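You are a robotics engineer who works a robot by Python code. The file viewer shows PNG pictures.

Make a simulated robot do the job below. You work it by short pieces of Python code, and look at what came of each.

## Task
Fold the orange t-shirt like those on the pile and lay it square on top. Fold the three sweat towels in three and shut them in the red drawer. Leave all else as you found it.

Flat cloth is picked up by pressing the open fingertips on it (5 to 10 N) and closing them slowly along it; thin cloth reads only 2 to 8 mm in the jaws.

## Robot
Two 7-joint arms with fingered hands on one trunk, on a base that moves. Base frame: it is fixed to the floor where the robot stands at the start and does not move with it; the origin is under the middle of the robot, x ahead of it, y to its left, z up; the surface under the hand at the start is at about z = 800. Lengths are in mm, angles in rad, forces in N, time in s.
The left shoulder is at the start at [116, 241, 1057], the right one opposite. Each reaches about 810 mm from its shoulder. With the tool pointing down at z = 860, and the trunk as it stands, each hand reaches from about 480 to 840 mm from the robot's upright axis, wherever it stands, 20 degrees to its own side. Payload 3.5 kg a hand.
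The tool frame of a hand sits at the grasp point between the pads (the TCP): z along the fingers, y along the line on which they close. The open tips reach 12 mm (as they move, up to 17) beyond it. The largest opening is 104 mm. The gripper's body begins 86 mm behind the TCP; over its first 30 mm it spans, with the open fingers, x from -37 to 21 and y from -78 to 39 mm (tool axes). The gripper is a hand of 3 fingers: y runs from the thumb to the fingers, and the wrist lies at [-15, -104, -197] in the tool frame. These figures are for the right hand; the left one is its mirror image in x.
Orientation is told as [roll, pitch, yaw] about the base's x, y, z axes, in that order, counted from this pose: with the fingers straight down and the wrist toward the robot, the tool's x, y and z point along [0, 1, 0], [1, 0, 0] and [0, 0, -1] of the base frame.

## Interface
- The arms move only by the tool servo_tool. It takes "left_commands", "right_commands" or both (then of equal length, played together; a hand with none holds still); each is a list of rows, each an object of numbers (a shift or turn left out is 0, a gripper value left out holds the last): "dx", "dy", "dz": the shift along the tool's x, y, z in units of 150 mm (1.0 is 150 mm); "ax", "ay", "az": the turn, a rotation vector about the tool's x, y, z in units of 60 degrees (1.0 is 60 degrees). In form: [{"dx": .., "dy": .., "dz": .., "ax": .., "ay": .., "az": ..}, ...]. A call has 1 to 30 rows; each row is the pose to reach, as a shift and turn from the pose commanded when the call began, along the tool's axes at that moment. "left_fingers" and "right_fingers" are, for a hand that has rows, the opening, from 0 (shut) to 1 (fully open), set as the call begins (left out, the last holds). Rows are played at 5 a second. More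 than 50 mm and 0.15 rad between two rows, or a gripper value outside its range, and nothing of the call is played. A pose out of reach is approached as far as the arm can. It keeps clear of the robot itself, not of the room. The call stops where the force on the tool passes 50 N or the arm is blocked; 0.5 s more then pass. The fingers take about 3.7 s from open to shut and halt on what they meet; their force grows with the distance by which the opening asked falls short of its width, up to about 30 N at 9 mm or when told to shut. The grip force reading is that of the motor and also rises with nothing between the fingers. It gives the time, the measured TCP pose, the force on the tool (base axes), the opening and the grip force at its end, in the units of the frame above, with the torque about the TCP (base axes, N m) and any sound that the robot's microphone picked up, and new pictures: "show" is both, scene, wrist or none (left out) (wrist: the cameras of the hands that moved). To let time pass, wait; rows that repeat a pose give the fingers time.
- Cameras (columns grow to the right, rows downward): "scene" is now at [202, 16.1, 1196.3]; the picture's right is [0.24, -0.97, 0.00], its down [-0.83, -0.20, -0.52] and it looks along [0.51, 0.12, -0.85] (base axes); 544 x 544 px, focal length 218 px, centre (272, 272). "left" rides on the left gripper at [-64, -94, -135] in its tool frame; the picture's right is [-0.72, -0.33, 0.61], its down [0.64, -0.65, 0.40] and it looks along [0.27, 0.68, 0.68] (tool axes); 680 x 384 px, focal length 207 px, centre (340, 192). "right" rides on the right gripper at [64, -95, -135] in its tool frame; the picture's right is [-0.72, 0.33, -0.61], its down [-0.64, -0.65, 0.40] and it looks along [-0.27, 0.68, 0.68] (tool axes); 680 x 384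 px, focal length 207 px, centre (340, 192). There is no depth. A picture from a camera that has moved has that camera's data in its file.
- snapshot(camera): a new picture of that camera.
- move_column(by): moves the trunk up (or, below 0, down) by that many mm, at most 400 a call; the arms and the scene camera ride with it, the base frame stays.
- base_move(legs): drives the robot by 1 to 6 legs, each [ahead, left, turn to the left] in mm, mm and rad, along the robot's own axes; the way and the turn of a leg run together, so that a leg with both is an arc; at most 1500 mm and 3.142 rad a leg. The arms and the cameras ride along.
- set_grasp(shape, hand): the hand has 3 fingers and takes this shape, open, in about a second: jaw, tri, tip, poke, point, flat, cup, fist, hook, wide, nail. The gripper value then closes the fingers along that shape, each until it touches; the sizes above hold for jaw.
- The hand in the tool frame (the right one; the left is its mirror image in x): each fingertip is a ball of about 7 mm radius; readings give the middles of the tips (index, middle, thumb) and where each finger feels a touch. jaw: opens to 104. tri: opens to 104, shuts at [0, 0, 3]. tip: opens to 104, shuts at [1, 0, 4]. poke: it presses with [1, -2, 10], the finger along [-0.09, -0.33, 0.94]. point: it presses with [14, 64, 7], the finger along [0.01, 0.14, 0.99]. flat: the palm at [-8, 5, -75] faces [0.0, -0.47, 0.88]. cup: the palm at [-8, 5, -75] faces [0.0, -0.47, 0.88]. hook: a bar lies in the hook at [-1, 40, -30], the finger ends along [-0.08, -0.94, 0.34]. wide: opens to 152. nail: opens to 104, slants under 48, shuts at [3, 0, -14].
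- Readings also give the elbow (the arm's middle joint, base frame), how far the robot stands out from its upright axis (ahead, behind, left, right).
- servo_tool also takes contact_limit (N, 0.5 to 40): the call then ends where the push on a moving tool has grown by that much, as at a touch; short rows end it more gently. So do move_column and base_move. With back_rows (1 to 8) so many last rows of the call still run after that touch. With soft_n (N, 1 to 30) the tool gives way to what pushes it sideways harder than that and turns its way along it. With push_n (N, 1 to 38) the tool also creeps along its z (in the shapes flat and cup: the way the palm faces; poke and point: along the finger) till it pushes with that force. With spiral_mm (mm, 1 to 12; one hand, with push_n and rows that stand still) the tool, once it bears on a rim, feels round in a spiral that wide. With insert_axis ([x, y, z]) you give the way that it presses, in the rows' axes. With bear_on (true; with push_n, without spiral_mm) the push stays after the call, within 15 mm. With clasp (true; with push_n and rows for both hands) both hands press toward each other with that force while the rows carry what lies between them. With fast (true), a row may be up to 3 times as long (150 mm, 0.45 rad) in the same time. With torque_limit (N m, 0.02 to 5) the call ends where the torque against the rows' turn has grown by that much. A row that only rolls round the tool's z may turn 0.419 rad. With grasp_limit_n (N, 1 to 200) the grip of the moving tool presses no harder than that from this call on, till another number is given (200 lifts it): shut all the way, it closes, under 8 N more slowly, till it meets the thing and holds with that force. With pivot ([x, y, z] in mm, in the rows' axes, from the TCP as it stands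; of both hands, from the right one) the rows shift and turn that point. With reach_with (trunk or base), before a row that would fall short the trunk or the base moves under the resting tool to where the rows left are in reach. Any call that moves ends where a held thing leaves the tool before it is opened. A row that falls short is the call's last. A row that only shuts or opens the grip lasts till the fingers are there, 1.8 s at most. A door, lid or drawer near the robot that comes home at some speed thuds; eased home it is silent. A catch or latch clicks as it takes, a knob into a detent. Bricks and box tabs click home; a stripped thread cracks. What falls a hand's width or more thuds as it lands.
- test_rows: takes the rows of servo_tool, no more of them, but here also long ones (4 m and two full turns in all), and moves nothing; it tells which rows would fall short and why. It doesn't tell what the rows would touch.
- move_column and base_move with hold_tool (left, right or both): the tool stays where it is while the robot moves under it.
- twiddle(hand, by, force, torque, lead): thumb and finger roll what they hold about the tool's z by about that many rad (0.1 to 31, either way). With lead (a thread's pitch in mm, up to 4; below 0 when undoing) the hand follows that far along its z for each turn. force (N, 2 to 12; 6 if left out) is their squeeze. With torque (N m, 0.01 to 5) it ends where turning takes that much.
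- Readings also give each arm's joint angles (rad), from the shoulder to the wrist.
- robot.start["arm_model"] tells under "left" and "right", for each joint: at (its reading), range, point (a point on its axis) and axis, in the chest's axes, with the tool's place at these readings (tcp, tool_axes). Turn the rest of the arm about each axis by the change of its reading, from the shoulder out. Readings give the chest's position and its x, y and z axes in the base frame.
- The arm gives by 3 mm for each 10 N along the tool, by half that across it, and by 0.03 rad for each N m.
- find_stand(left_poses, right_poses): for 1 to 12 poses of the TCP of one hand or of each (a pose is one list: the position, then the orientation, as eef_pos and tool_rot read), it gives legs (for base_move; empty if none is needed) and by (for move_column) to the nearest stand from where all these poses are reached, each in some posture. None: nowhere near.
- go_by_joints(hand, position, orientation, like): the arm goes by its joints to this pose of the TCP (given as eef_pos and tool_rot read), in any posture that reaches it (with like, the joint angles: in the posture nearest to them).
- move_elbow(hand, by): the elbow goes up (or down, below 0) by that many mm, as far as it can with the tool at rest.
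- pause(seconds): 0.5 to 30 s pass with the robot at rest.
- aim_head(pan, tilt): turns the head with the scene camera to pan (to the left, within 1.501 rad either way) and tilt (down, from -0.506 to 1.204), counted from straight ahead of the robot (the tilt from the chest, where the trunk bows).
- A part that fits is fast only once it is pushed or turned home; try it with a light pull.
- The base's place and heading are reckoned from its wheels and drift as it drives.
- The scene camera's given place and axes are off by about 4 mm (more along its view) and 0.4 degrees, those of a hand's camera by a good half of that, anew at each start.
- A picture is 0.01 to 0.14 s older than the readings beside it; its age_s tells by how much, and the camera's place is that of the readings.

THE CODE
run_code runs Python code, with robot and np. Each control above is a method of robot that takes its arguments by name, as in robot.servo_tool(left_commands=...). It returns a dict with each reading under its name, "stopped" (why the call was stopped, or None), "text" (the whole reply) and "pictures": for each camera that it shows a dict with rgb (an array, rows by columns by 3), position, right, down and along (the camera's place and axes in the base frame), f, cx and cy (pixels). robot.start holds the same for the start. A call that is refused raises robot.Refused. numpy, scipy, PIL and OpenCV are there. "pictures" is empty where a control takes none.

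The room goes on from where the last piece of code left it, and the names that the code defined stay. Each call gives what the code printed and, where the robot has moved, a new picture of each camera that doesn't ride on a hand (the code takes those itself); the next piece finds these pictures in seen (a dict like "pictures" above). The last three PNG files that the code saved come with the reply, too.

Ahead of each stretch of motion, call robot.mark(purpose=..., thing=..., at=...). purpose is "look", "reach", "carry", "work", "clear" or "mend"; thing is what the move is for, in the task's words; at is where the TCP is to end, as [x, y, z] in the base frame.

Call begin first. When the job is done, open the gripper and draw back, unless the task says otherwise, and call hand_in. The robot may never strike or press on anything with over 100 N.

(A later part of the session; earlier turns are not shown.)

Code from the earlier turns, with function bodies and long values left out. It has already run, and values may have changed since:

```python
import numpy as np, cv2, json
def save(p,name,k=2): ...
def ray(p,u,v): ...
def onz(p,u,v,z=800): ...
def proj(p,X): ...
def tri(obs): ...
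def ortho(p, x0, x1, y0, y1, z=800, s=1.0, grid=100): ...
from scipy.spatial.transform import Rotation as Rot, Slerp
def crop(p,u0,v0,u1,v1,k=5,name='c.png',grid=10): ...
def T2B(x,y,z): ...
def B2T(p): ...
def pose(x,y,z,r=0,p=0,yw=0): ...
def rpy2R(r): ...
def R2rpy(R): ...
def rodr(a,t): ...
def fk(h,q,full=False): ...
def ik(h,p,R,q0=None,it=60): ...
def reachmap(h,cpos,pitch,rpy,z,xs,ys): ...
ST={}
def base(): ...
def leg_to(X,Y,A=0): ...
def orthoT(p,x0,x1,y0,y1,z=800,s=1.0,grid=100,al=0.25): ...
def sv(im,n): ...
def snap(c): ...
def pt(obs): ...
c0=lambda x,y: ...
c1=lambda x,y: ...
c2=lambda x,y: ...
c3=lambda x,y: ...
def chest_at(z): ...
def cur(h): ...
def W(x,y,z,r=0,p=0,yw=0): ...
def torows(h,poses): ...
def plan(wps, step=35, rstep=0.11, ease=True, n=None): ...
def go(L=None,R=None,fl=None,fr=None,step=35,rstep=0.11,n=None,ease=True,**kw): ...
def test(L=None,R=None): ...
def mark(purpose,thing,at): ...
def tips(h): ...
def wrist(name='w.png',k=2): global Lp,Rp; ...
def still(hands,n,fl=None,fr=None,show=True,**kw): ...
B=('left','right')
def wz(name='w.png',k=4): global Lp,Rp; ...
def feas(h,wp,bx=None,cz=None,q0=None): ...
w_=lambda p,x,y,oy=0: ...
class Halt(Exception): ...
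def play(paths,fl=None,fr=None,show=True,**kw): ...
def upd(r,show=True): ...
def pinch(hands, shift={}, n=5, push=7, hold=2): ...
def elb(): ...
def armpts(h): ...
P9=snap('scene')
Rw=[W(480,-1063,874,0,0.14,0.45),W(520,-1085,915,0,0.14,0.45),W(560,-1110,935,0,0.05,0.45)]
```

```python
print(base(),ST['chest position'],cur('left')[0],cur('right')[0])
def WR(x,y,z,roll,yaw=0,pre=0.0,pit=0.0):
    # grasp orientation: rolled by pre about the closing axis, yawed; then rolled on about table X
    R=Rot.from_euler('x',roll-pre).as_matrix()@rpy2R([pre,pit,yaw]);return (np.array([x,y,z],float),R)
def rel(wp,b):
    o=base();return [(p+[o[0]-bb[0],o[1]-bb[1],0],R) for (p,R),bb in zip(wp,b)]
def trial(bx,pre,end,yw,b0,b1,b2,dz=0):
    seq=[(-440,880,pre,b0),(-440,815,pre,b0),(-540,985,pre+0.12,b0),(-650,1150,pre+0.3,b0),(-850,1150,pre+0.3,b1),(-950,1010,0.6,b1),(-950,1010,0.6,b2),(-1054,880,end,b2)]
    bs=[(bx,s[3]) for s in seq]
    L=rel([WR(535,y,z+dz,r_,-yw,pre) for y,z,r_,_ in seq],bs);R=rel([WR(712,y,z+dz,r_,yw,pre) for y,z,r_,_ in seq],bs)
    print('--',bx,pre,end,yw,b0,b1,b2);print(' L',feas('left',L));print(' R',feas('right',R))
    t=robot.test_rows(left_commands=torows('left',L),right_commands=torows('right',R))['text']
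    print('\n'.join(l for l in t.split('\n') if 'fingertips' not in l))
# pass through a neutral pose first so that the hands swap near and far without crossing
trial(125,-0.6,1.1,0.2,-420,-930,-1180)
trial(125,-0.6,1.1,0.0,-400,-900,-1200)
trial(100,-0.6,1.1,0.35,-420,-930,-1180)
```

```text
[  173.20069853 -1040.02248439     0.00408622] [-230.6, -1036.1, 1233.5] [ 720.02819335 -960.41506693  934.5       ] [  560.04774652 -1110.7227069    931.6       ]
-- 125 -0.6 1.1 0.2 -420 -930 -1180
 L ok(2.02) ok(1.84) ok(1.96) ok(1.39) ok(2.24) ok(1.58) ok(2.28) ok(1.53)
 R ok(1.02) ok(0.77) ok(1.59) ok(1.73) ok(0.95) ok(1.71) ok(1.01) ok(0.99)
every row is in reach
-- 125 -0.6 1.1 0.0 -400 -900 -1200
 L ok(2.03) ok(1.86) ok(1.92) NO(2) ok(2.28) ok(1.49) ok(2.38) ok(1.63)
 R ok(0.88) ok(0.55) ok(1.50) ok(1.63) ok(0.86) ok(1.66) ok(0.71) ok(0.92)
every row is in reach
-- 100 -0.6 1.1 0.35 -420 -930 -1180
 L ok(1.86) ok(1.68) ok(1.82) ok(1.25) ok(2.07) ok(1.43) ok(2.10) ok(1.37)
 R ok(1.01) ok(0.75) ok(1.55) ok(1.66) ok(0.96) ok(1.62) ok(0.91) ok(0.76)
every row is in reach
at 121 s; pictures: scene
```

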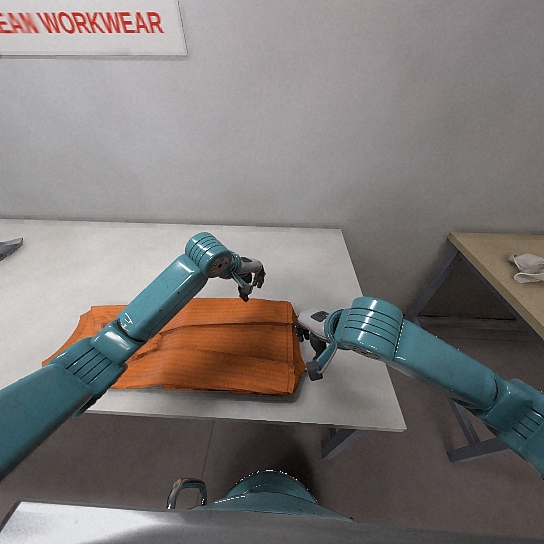

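```python
print(base())
trial(130,-0.7,1.15,0.2,-420,-1020,-1020)
trial(130,-0.7,1.15,0.2,-420,-1080,-1080)
trial(130,-0.7,1.2,0.2,-420,-950,-1170)
```

```text
[  173.20069853 -1040.02248439     0.00408622]
-- 130 -0.7 1.15 0.2 -420 -1020 -1020
 L ok(2.01) ok(1.82) ok(2.00) ok(1.49) ok(2.29) ok(1.91) ok(1.91) NO(65)
 R ok(0.96) ok(0.66) ok(1.58) ok(1.76) NO(64) ok(1.60) ok(1.60) ok(1.25)
left hand would fall short: row 8 (row 8: joint 2, 6 at its end (1 is at the shoulder); short by 52.0 mm and 0.175 rad; no clear posture reaches the last pose from here; it does with the base -71.0 mm ahead and -71.0 to the left and the trunk moved by -300.0; it does with the tool turned by [-0.454, 0.017, -0.262] rad about the base axes; with reach_with the robot looks for a place from which the rows are in reach)
right hand would fall short: row 5, 6 (row 5: joint 2 at its end (1 is at the shoulder); short by 63.0 mm and 0.0 rad; another posture of the arm reaches the last pose; with reach_with the robot looks for a place from which the rows are in reach)
-- 130 -0.7 1.15 0.2 -420 -1080 -1080
 L ok(2.01) ok(1.82) ok(2.00) ok(1.49) ok(2.23) ok(2.08) ok(2.08) NO(24)
 R ok(0.96) ok(0.66) ok(1.58) ok(1.76) NO(116) ok(1.44) ok(1.44) ok(1.21)
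left hand would fall short: row 8 (row 8: joint 2, 6 at its end (1 is at the shoulder); short by 11.0 mm and 0.035 rad; no clear posture reaches the last pose from here; it does with the base -71.0 mm ahead and -71.0 to the left and the trunk moved by -150.0; it does with the tool turned by [-0.157, -0.157, -0.471] rad about the base axes; with reach_with the robot looks for a place from which the rows are in reach)
right hand would fall short: row 5, 6 (row 5: joint 2 at its end (1 is at the shoulder); short by 123.0 mm and 0.0 rad; another posture of the arm reaches the last pose; with reach_with the robot looks for a place from which the rows are in reach)
-- 130 -0.7 1.2 0.2 -420 -950 -1170
 L ok(2.01) ok(1.82) ok(2.00) ok(1.49) ok(2.29) ok(1.66) ok(2.27) ok(1.39)
 R ok(0.96) ok(0.66) ok(1.58) ok(1.76) ok(0.77) ok(1.72) ok(1.10) ok(0.99)
every row is in reach
at 121 s; pictures: scene
```

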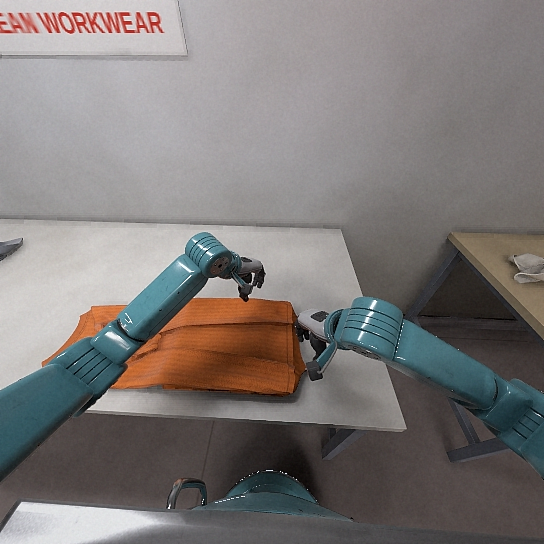

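```python
mark('reach','orange t-shirt',(712,-440,815))
r=upd(robot.base_move(legs=[leg_to(130,-420,0)]));print(base());elb()
P9=r['pictures']['scene'];sv(orthoT(P9,400,900,-1150,-250,s=1.5,z=807,grid=50),'o1.png')
wrist(k=1.5)
```

```text
t 125.0 | l [ 676.6 -328.   934.4] [-0.   -0.   -0.45] F[0.6, 0.1, 0.6] gap 45.3 gf 0 | r [ 516.6 -478.5  931.3] [-0.    0.07  0.46] F[0.7, 0.2, -0.4] gap 44.6 gf 0 {'stops so far': 1}
[ 127.94231215 -410.56694309    0.00508622]
left elbow [ 397.  -95. 1027.] [0.836, 0.305, -0.712, 1.695, 0.525, -1.417, 0.328]
right elbow [ 370. -779. 1024.] [0.761, 0.524, -0.988, 2.285, 0.499, -1.656, 0.794]
at 125 s; pictures: scene, o1.png, w.png
```

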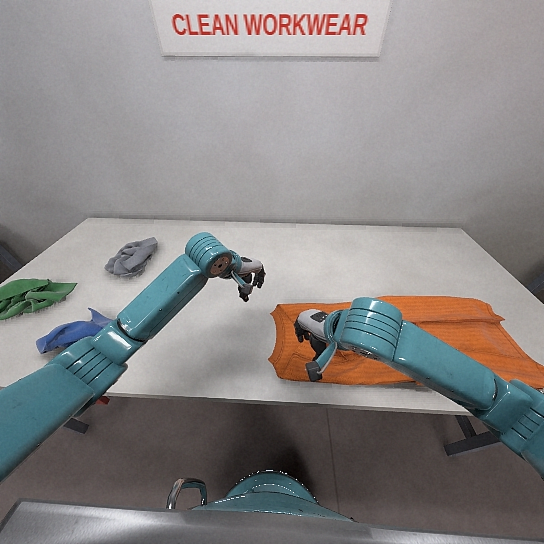

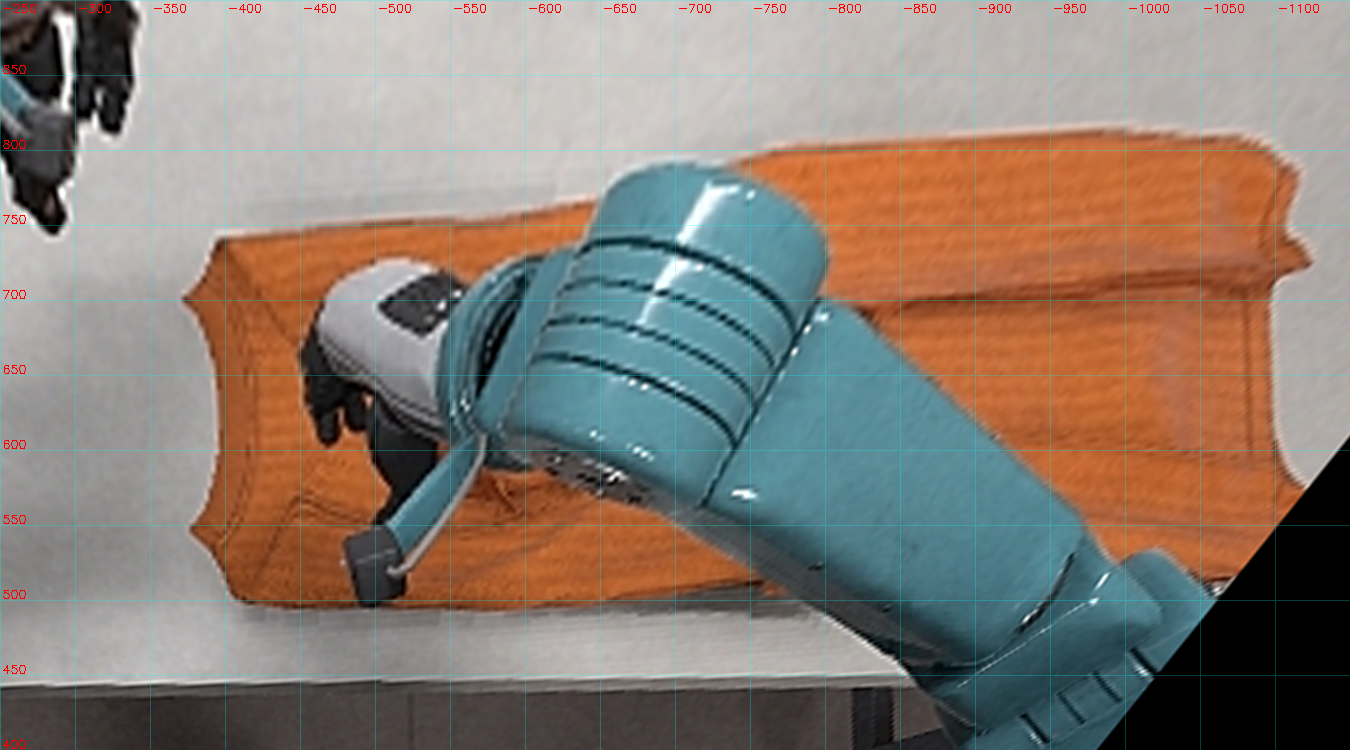

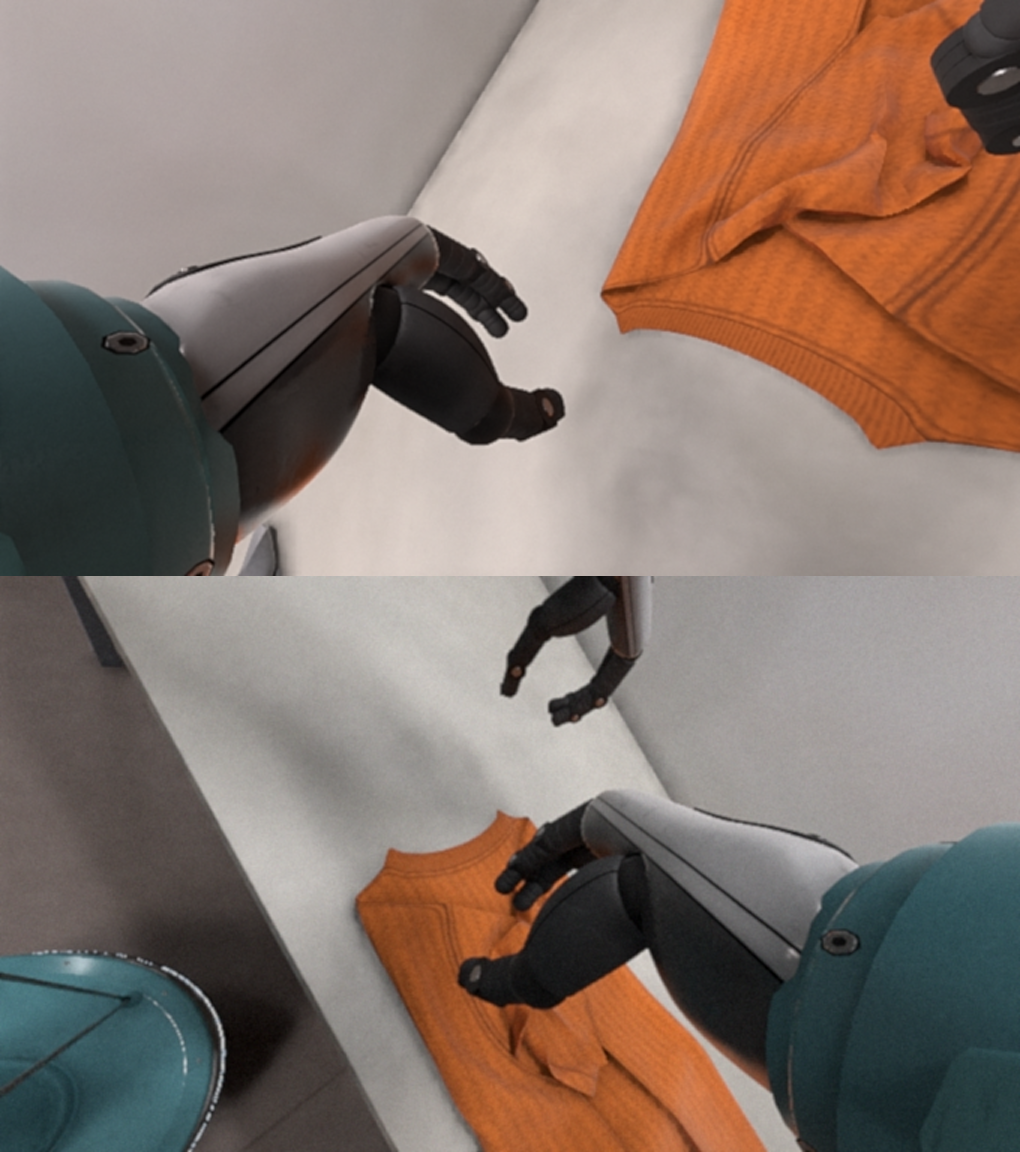

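```python
a=orthoT(Lp,450,800,-620,-340,z=807,s=2.4,grid=20);b=orthoT(Rp,450,800,-620,-340,z=807,s=2.4,grid=20)
sv(np.hstack([a,b]),'o0.png')
for h,pre,yw in (('left',-0.7,-0.2),('right',-0.7,0.2)):
    R=WR(0,0,0,pre,yw,pre)[1];print(h,np.array([R@np.array(t) for t in ST[h+'_fingertips']]).round(1))
```

```text
left [[ 26.9 -12.2  -0.1]
 [ 29.6  -0.4  -8.9]
 [-29.7   3.6  -2.5]]
right [[ 27.8   7.9  -6.6]
 [ 29.7  -4.9   4.4]
 [-28.9  -8.1  -2.7]]
at 125 s; pictures: o0.png
```

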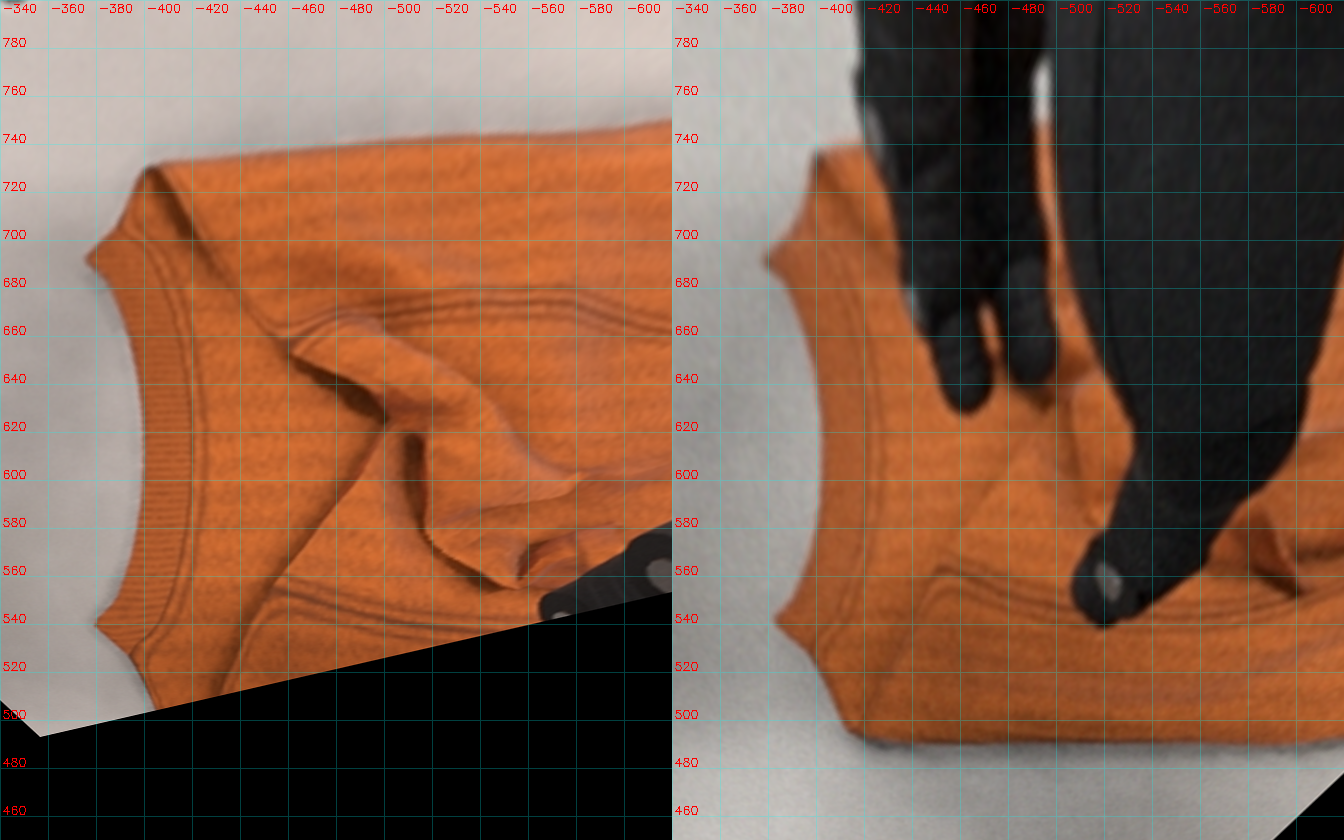

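```python
PRE=-0.6
def WL(x,y,z,roll): return WR(x,y,z,roll,-0.2,PRE,-0.09)
def WRr(x,y,z,roll): return WR(x,y,z,roll,0.28,PRE,-0.06)
for h,f in (('left',WL),('right',WRr)):
    R=f(0,0,0,PRE)[1];print(h,np.array([R@np.array(t) for t in ST[h+'_fingertips']]).round(1))
Lw=[W(585,-290,930,-0.2,0,-0.35),W(535,-360,895,-0.45,-0.05,-0.25),WL(526,-436,850,PRE)]
Rw=[W(615,-520,930,-0.15,0,0.4),W(690,-485,895,-0.4,-0.03,0.32),WRr(699,-430,850,PRE)]
test(Lw+[WL(526,-444,815,PRE)],Rw+[WRr(699,-438,815,PRE)])
r=go(Lw,Rw,fl=0.42,fr=0.42,step=32);elb()
wrist(k=1.5)
a=orthoT(Lp,450,800,-620,-340,z=807,s=2.4,grid=20);b=orthoT(Rp,450,800,-620,-340,z=807,s=2.4,grid=20)
sv(np.hstack([a,b]),'o0.png');print(tips('left').round(1),tips('right').round(1))
```

```text
left [[ 26.9 -12.2   1.8]
 [ 30.4   0.3  -5.7]
 [-29.3   3.8  -5.4]]
right [[ 27.2  10.8  -4.6]
 [ 29.8  -2.9   5. ]
 [-28.  -10.   -4.7]]
every row is in reach
left fingertips at the last pose, as now bent (base frame): [[319.0, -643.0, 818.0], [328.0, -632.0, 810.0], [275.0, -604.0, 810.0]]
right fingertips at the last pose, as now bent (base frame): [[490.0, -686.0, 811.0], [486.0, -700.0, 820.0], [430.0, -683.0, 811.0]]
t 128.5 | l [ 525.3 -436.   850.4] [-0.6  -0.09 -0.2 ] F[-0.3, 1.1, 0.9] gap 45.3 gf 0 | r [ 699.6 -430.9  849.2] [-0.6  -0.06  0.29] F[2.2, 0.4, 1.1] gap 44.6 gf 0 {'stops so far': 1}
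left elbow [ 226. -116.  936.] [0.166, 0.234, -0.654, 1.988, 0.309, -0.969, 0.686]
right elbow [ 429. -611. 1050.] [1.007, -0.028, -1.339, 1.169, -0.035, -1.461, 0.756]
[[ 552.1 -448.3  852.1]
 [ 555.6 -435.8  844.7]
 [ 496.  -432.   845.1]] [[ 726.7 -420.   844.5]
 [ 729.4 -433.7  854.1]
 [ 671.6 -441.1  844.6]]
at 129 s; pictures: scene, w.png, o0.png
```

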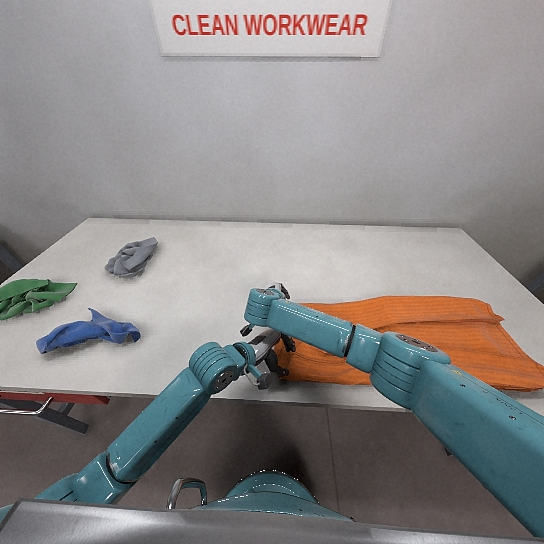

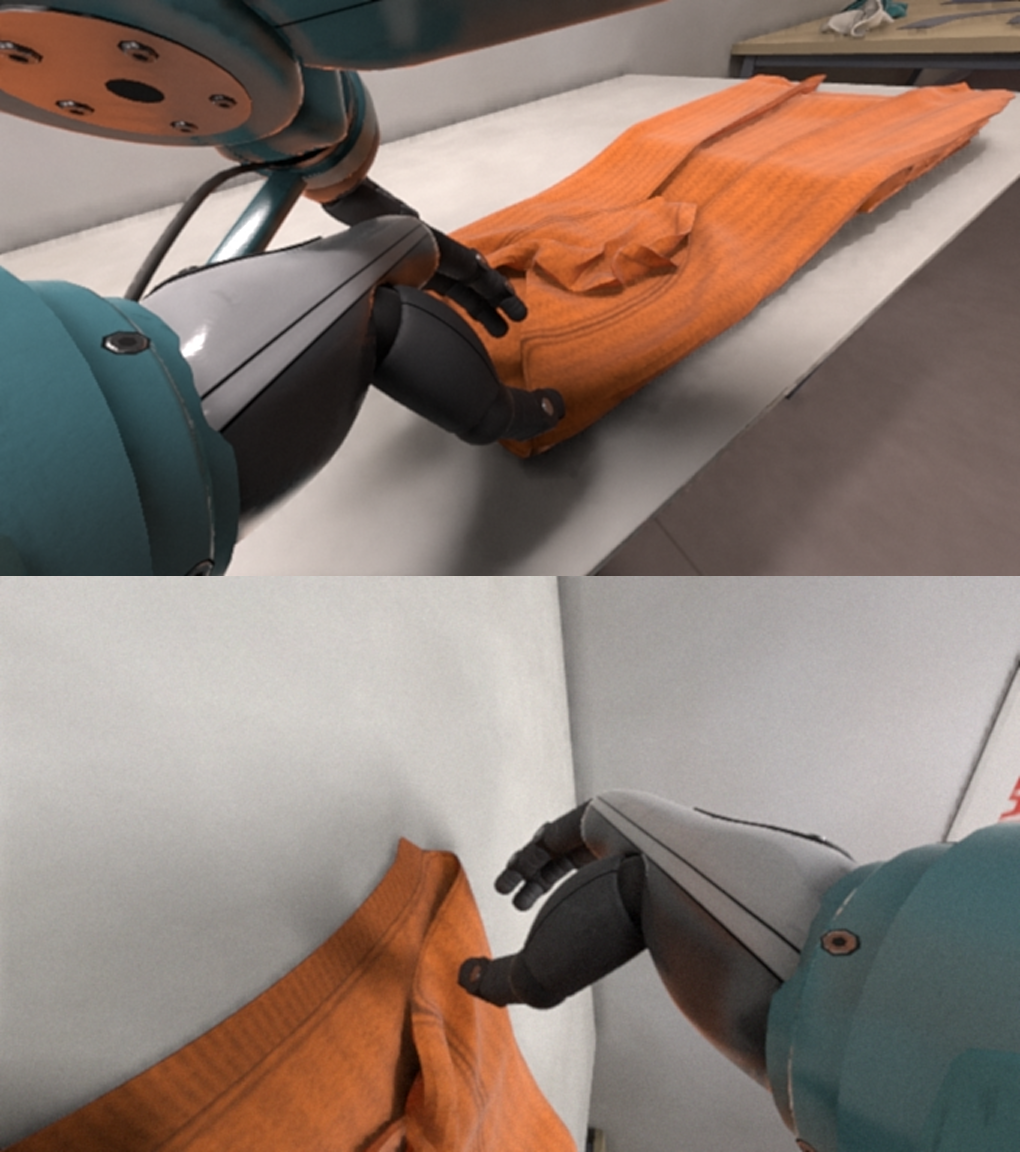

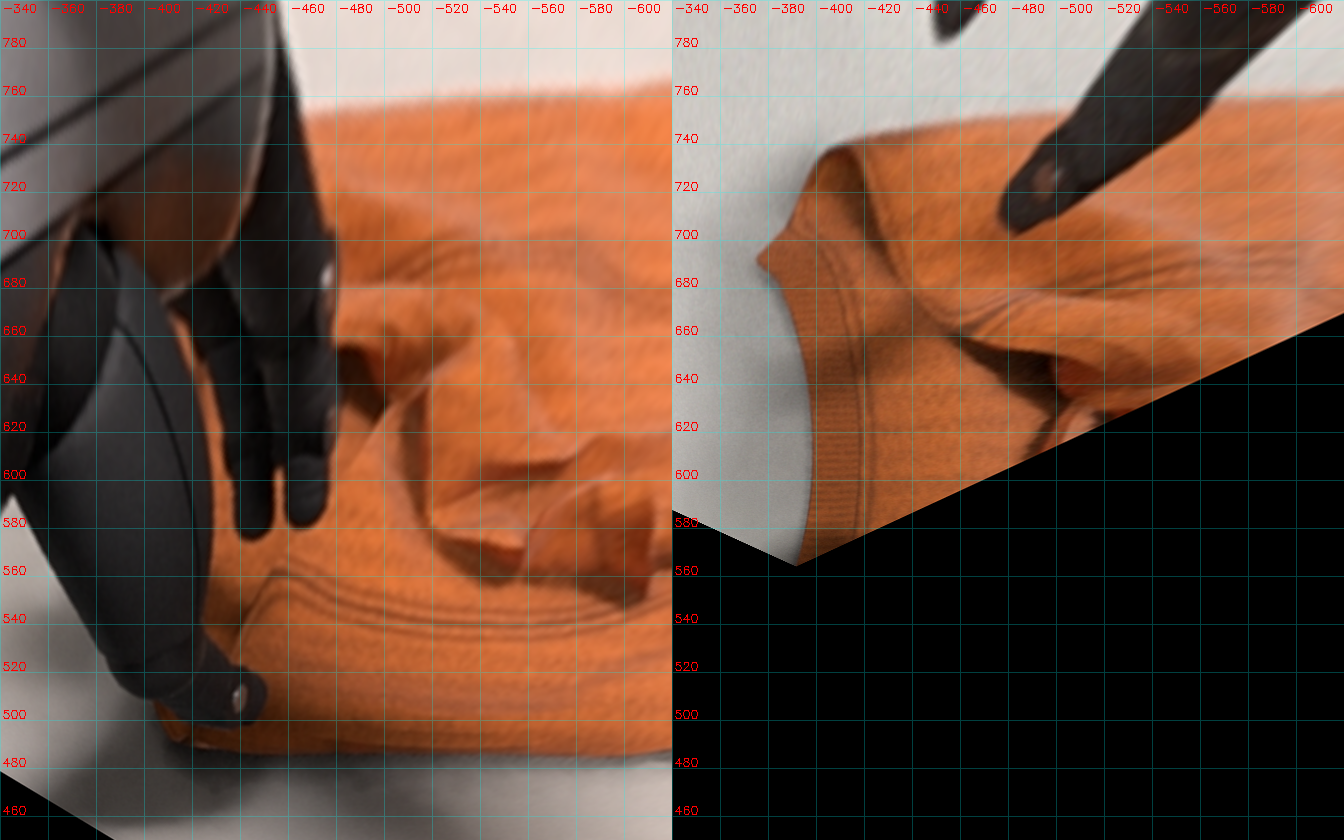

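```python
test([WL(524,-445,815,PRE),WL(535,-447,815,PRE),WL(530,-470,880,PRE)],[WRr(703,-439,815,PRE),WRr(692,-442,815,PRE),WRr(698,-465,880,PRE)])
r=go([WL(524,-442,825,PRE)],[WRr(703,-436,824,PRE)],step=12)
r=still(B,5,push_n=8)
mark('work','orange t-shirt',(712,-1054,880))
r=pinch(B,{'left':(11,-2),'right':(-11,-3)},n=7,push=8,hold=2)
pl,pr=cur('left')[0],cur('right')[0]
r=go([WL(pl[0],pl[1]-4,838,PRE),WL(533,pl[1]-25,885,PRE)],[WRr(pr[0],pr[1]-4,838,PRE),WRr(699,pr[1]-25,885,PRE)],step=16)
print(ST['left_fingertips'],ST['right_fingertips'])
wrist(k=1.5)
```

```text
every row is in reach
left fingertips at the last pose, as now bent (base frame): [[313.0, -668.0, 883.0], [321.0, -657.0, 875.0], [268.0, -630.0, 875.0]]
right fingertips at the last pose, as now bent (base frame): [[477.0, -710.0, 877.0], [474.0, -723.0, 886.0], [418.0, -706.0, 876.0]]
t 130.0 | l [ 524.9 -442.   824.4] [-0.6  -0.09 -0.19] F[-1.0, 0.6, 1.1] gap 45.3 gf 0 | r [ 702.7 -436.5  824.5] [-0.6  -0.06  0.28] F[2.0, 0.5, 1.3] gap 44.6 gf 0 {'stops so far': 1}
t 131.6 | l [ 524.  -447.2  817.4] [-0.6  -0.09 -0.19] F[-0.4, 1.2, 1.3] gap 45.3 gf 0 | r [ 704.4 -440.4  817. ] [-0.6  -0.06  0.28] F[1.7, 0.9, 2.0] gap 44.4 gf 0 {'stops so far': 1}
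t 134.0 | l [ 535.8 -452.7  816.6] [-0.61 -0.1  -0.19] F[-0.2, 0.8, 8.8] gap 0.9 gf 27 | r [ 695.9 -446.9  816.1] [-0.6  -0.07  0.27] F[2.5, -0.3, 10.2] gap 0.0 gf 21 {'stops so far': 1}
t 135.8 | l [ 533.  -478.   880.8] [-0.59 -0.09 -0.2 ] F[-0.5, 0.6, 0.4] gap 0.5 gf 30 | r [ 699.5 -473.1  880.3] [-0.6  -0.05  0.28] F[1.5, 0.9, 0.3] gap 0.0 gf 30 {'stops so far': 1}
[[-6.0, 4.8, 5.4], [11.1, 9.6, 1.2], [3.1, -6.0, 1.9]] [[4.7, 6.7, 3.2], [-10.0, 5.1, 4.5], [-0.2, -9.2, 4.3]]
at 136 s; pictures: scene, w.png
```

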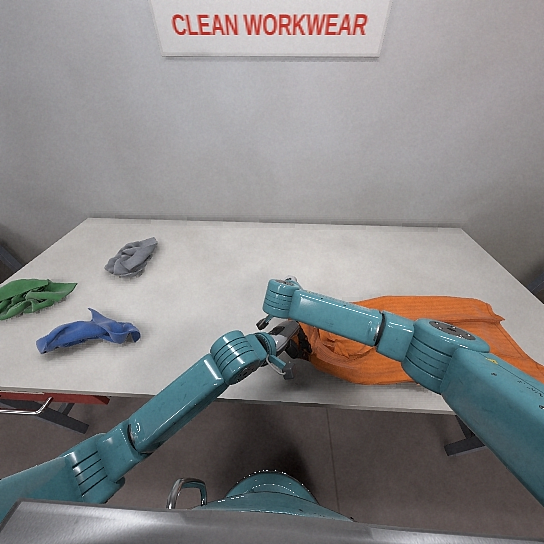

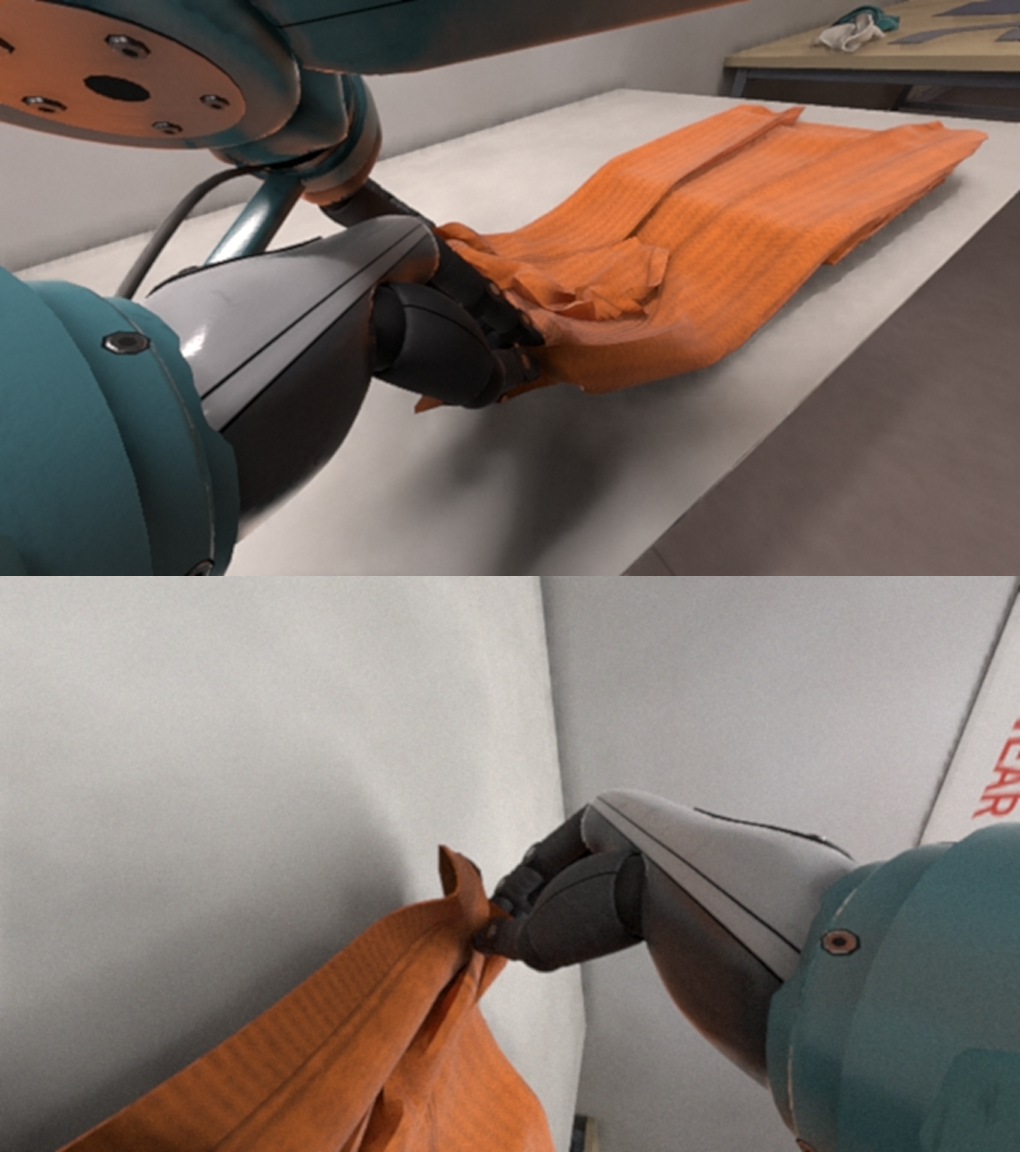

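```python
Lw=[WL(536,-565,1005,-0.48),WL(540,-660,1130,-0.25)];Rw=[WRr(704,-561,1005,-0.48),WRr(710,-656,1130,-0.25)]
test(Lw,Rw)
r=go(Lw,Rw,step=30);elb()
r=upd(robot.base_move(legs=[[3,-165,0]]));print(base())
P9=r['pictures']['scene'];save(P9,'scene.png');wrist(k=1.5)
```

```text
every row is in reach
left fingertips at the last pose, as now bent (base frame): [[226.0, -831.0, 1127.0], [240.0, -821.0, 1126.0], [223.0, -817.0, 1128.0]]
right fingertips at the last pose, as now bent (base frame): [[391.0, -886.0, 1126.0], [386.0, -901.0, 1128.0], [374.0, -888.0, 1124.0]]
t 139.9 | l [ 542.  -658.9 1130.6] [-0.26 -0.01 -0.22] F[0.2, -0.2, -0.4] gap 0.5 gf 30 | r [ 711.1 -656.7 1129.2] [-0.26 -0.15  0.25] F[0.1, 1.0, -0.5] gap 0.0 gf 30 {'stops so far': 1}
left elbow [ 455. -307. 1226.] [1.621, -0.394, -1.223, 1.339, 0.803, -1.581, 1.44]
right elbow [ 419. -839. 1166.] [1.316, 0.754, -0.822, 1.868, 0.759, -1.588, 0.466]
t 141.8 | l [ 546.2 -827.8 1130.2] [-0.26 -0.01 -0.22] F[0.0, 0.3, -0.1] gap 0.5 gf 30 | r [ 715.3 -824.2 1128.7] [-0.25 -0.15  0.25] F[0.0, 0.6, 0.1] gap 0.0 gf 30 {'stops so far': 1}
[ 131.11439793 -580.37076482    0.00908622]
at 143 s; pictures: scene, scene.png, w.png
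```

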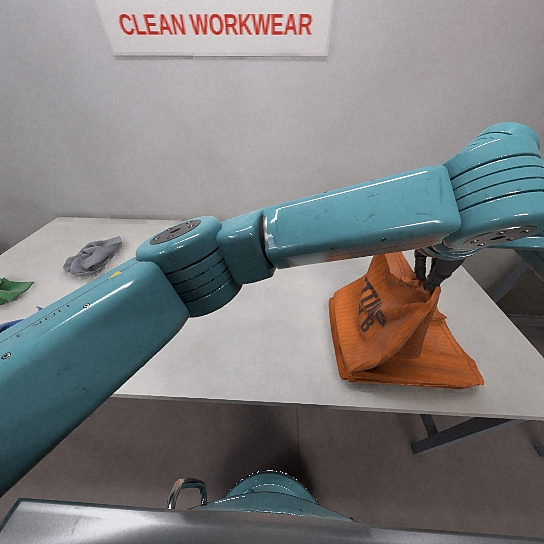

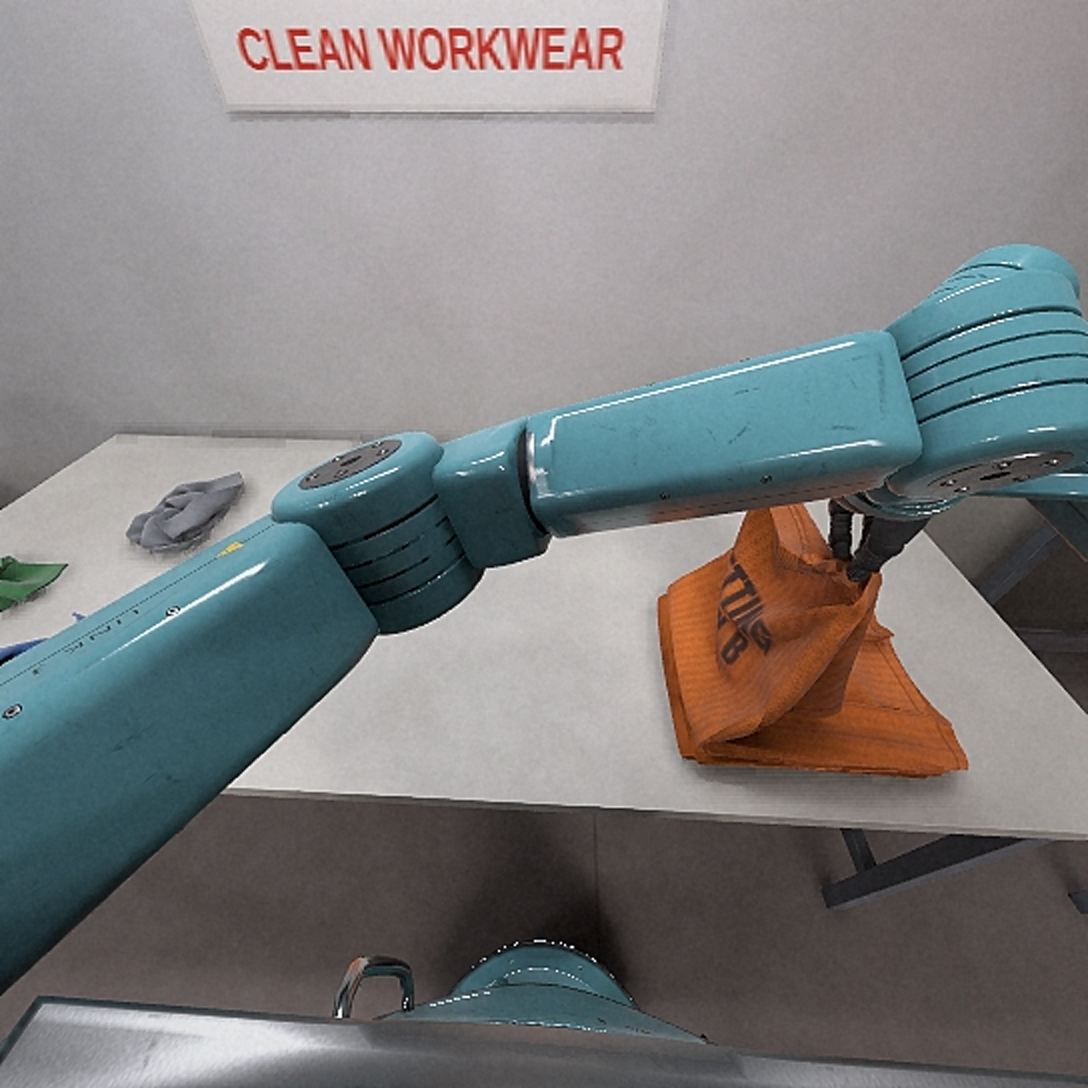

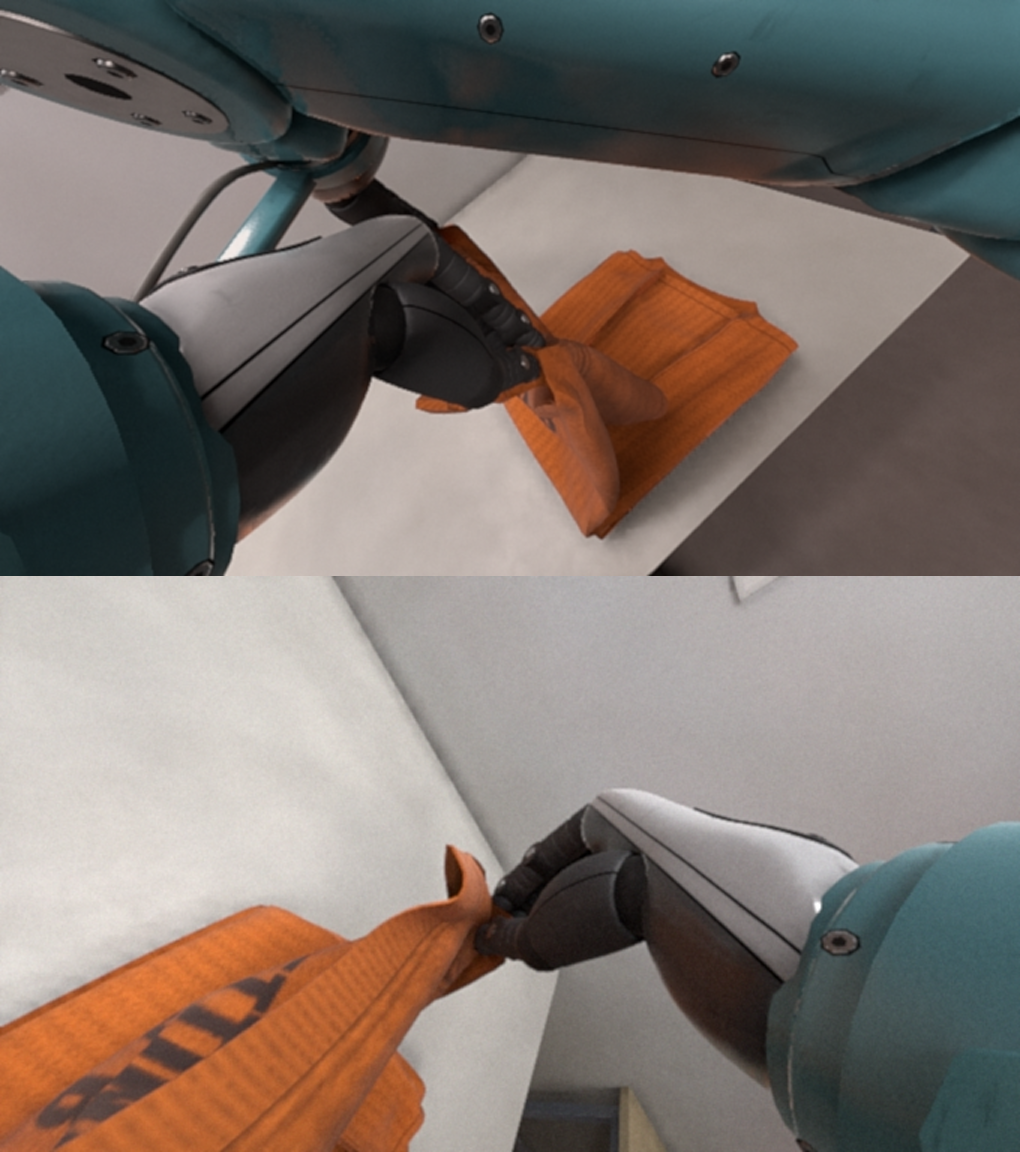

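```python
r=upd(robot.base_move(legs=[leg_to(132,-925,0)],hold_tool='both'));print(base());elb()
P9=r['pictures']['scene'];crop(P9,120,150,400,420,k=4,name='c0.png');wrist(k=1.5)
```

```text
t 151.1 | l [ 544.2 -832.7 1129.9] [-0.26 -0.01 -0.21] F[0.0, -0.5, 0.3] gap 0.5 gf 30 | r [ 712.7 -828.5 1128.5] [-0.26 -0.15  0.25] F[-0.1, 0.7, -0.3] gap 0.0 gf 29 {'stops so far': 1}
[ 135.77132569 -929.70688237    0.00508622]
left elbow [ 424. -507. 1171.] [1.346, 0.712, -0.855, 2.33, 1.145, -1.665, 1.25]
right elbow [  478. -1070.  1209.] [1.552, -0.244, -1.101, 1.134, 0.433, -1.655, 0.77]
at 152 s; pictures: scene, c0.png, w.png
```

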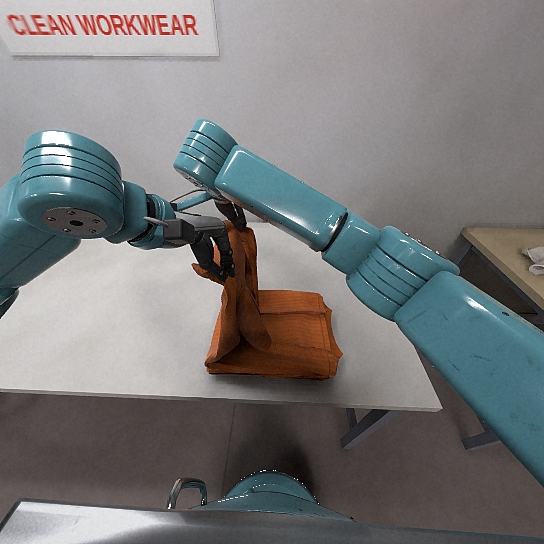

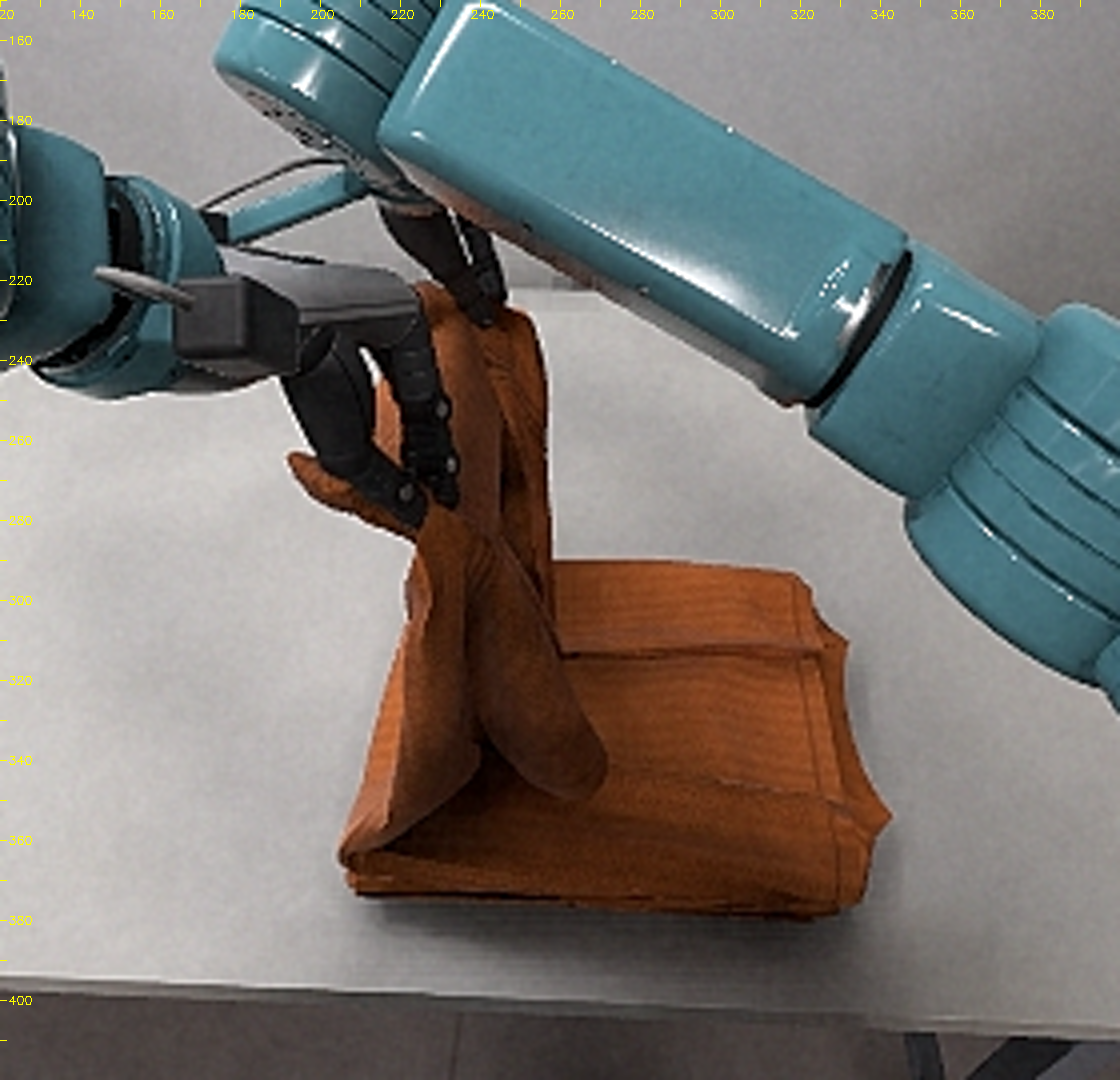

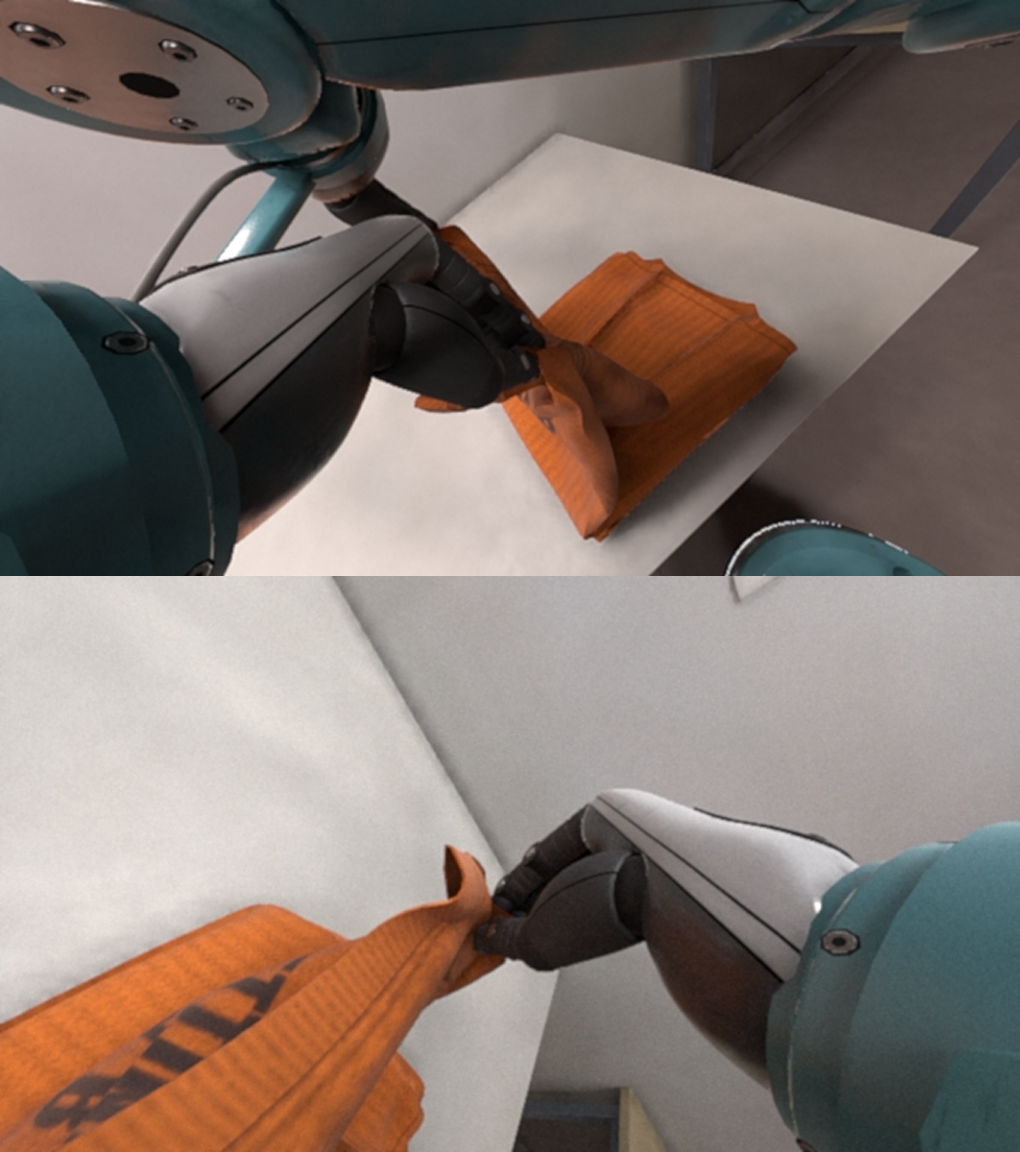

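```python
Lw=[WL(545,-895,1092,0.15),WL(546,-955,1030,0.58)];Rw=[WRr(715,-891,1092,0.15),WRr(717,-951,1030,0.58)]
test(Lw,Rw)
r=go(Lw,Rw,step=28,rstep=0.09);elb()
P9=snap('scene');crop(P9,160,200,440,440,k=4,name='c0.png');wrist(k=1.5)
```

```text
every row is in reach
left fingertips at the last pose, as now bent (base frame): [[111.0, -1097.0, 1022.0], [124.0, -1091.0, 1033.0], [107.0, -1088.0, 1031.0]]
right fingertips at the last pose, as now bent (base frame): [[276.0, -1156.0, 1032.0], [272.0, -1167.0, 1022.0], [262.0, -1154.0, 1025.0]]
t 158.9 | l [ 546.  -954.8 1029.8] [ 0.56  0.15 -0.16] F[1.2, -0.9, 0.5] gap 0.5 gf 30 | r [ 716.9 -950.4 1029.9] [ 0.58 -0.28  0.05] F[-1.7, 2.9, 1.0] gap 0.0 gf 30 {'stops so far': 1}
left elbow [ 482. -758. 1264.] [1.799, -0.143, -1.719, 1.655, 1.159, -1.881, 1.347]
right elbow [  415. -1285.  1062.] [0.958, 0.469, -0.88, 1.796, 0.541, -0.97, 1.11]
at 159 s; pictures: scene, c0.png, w.png
```

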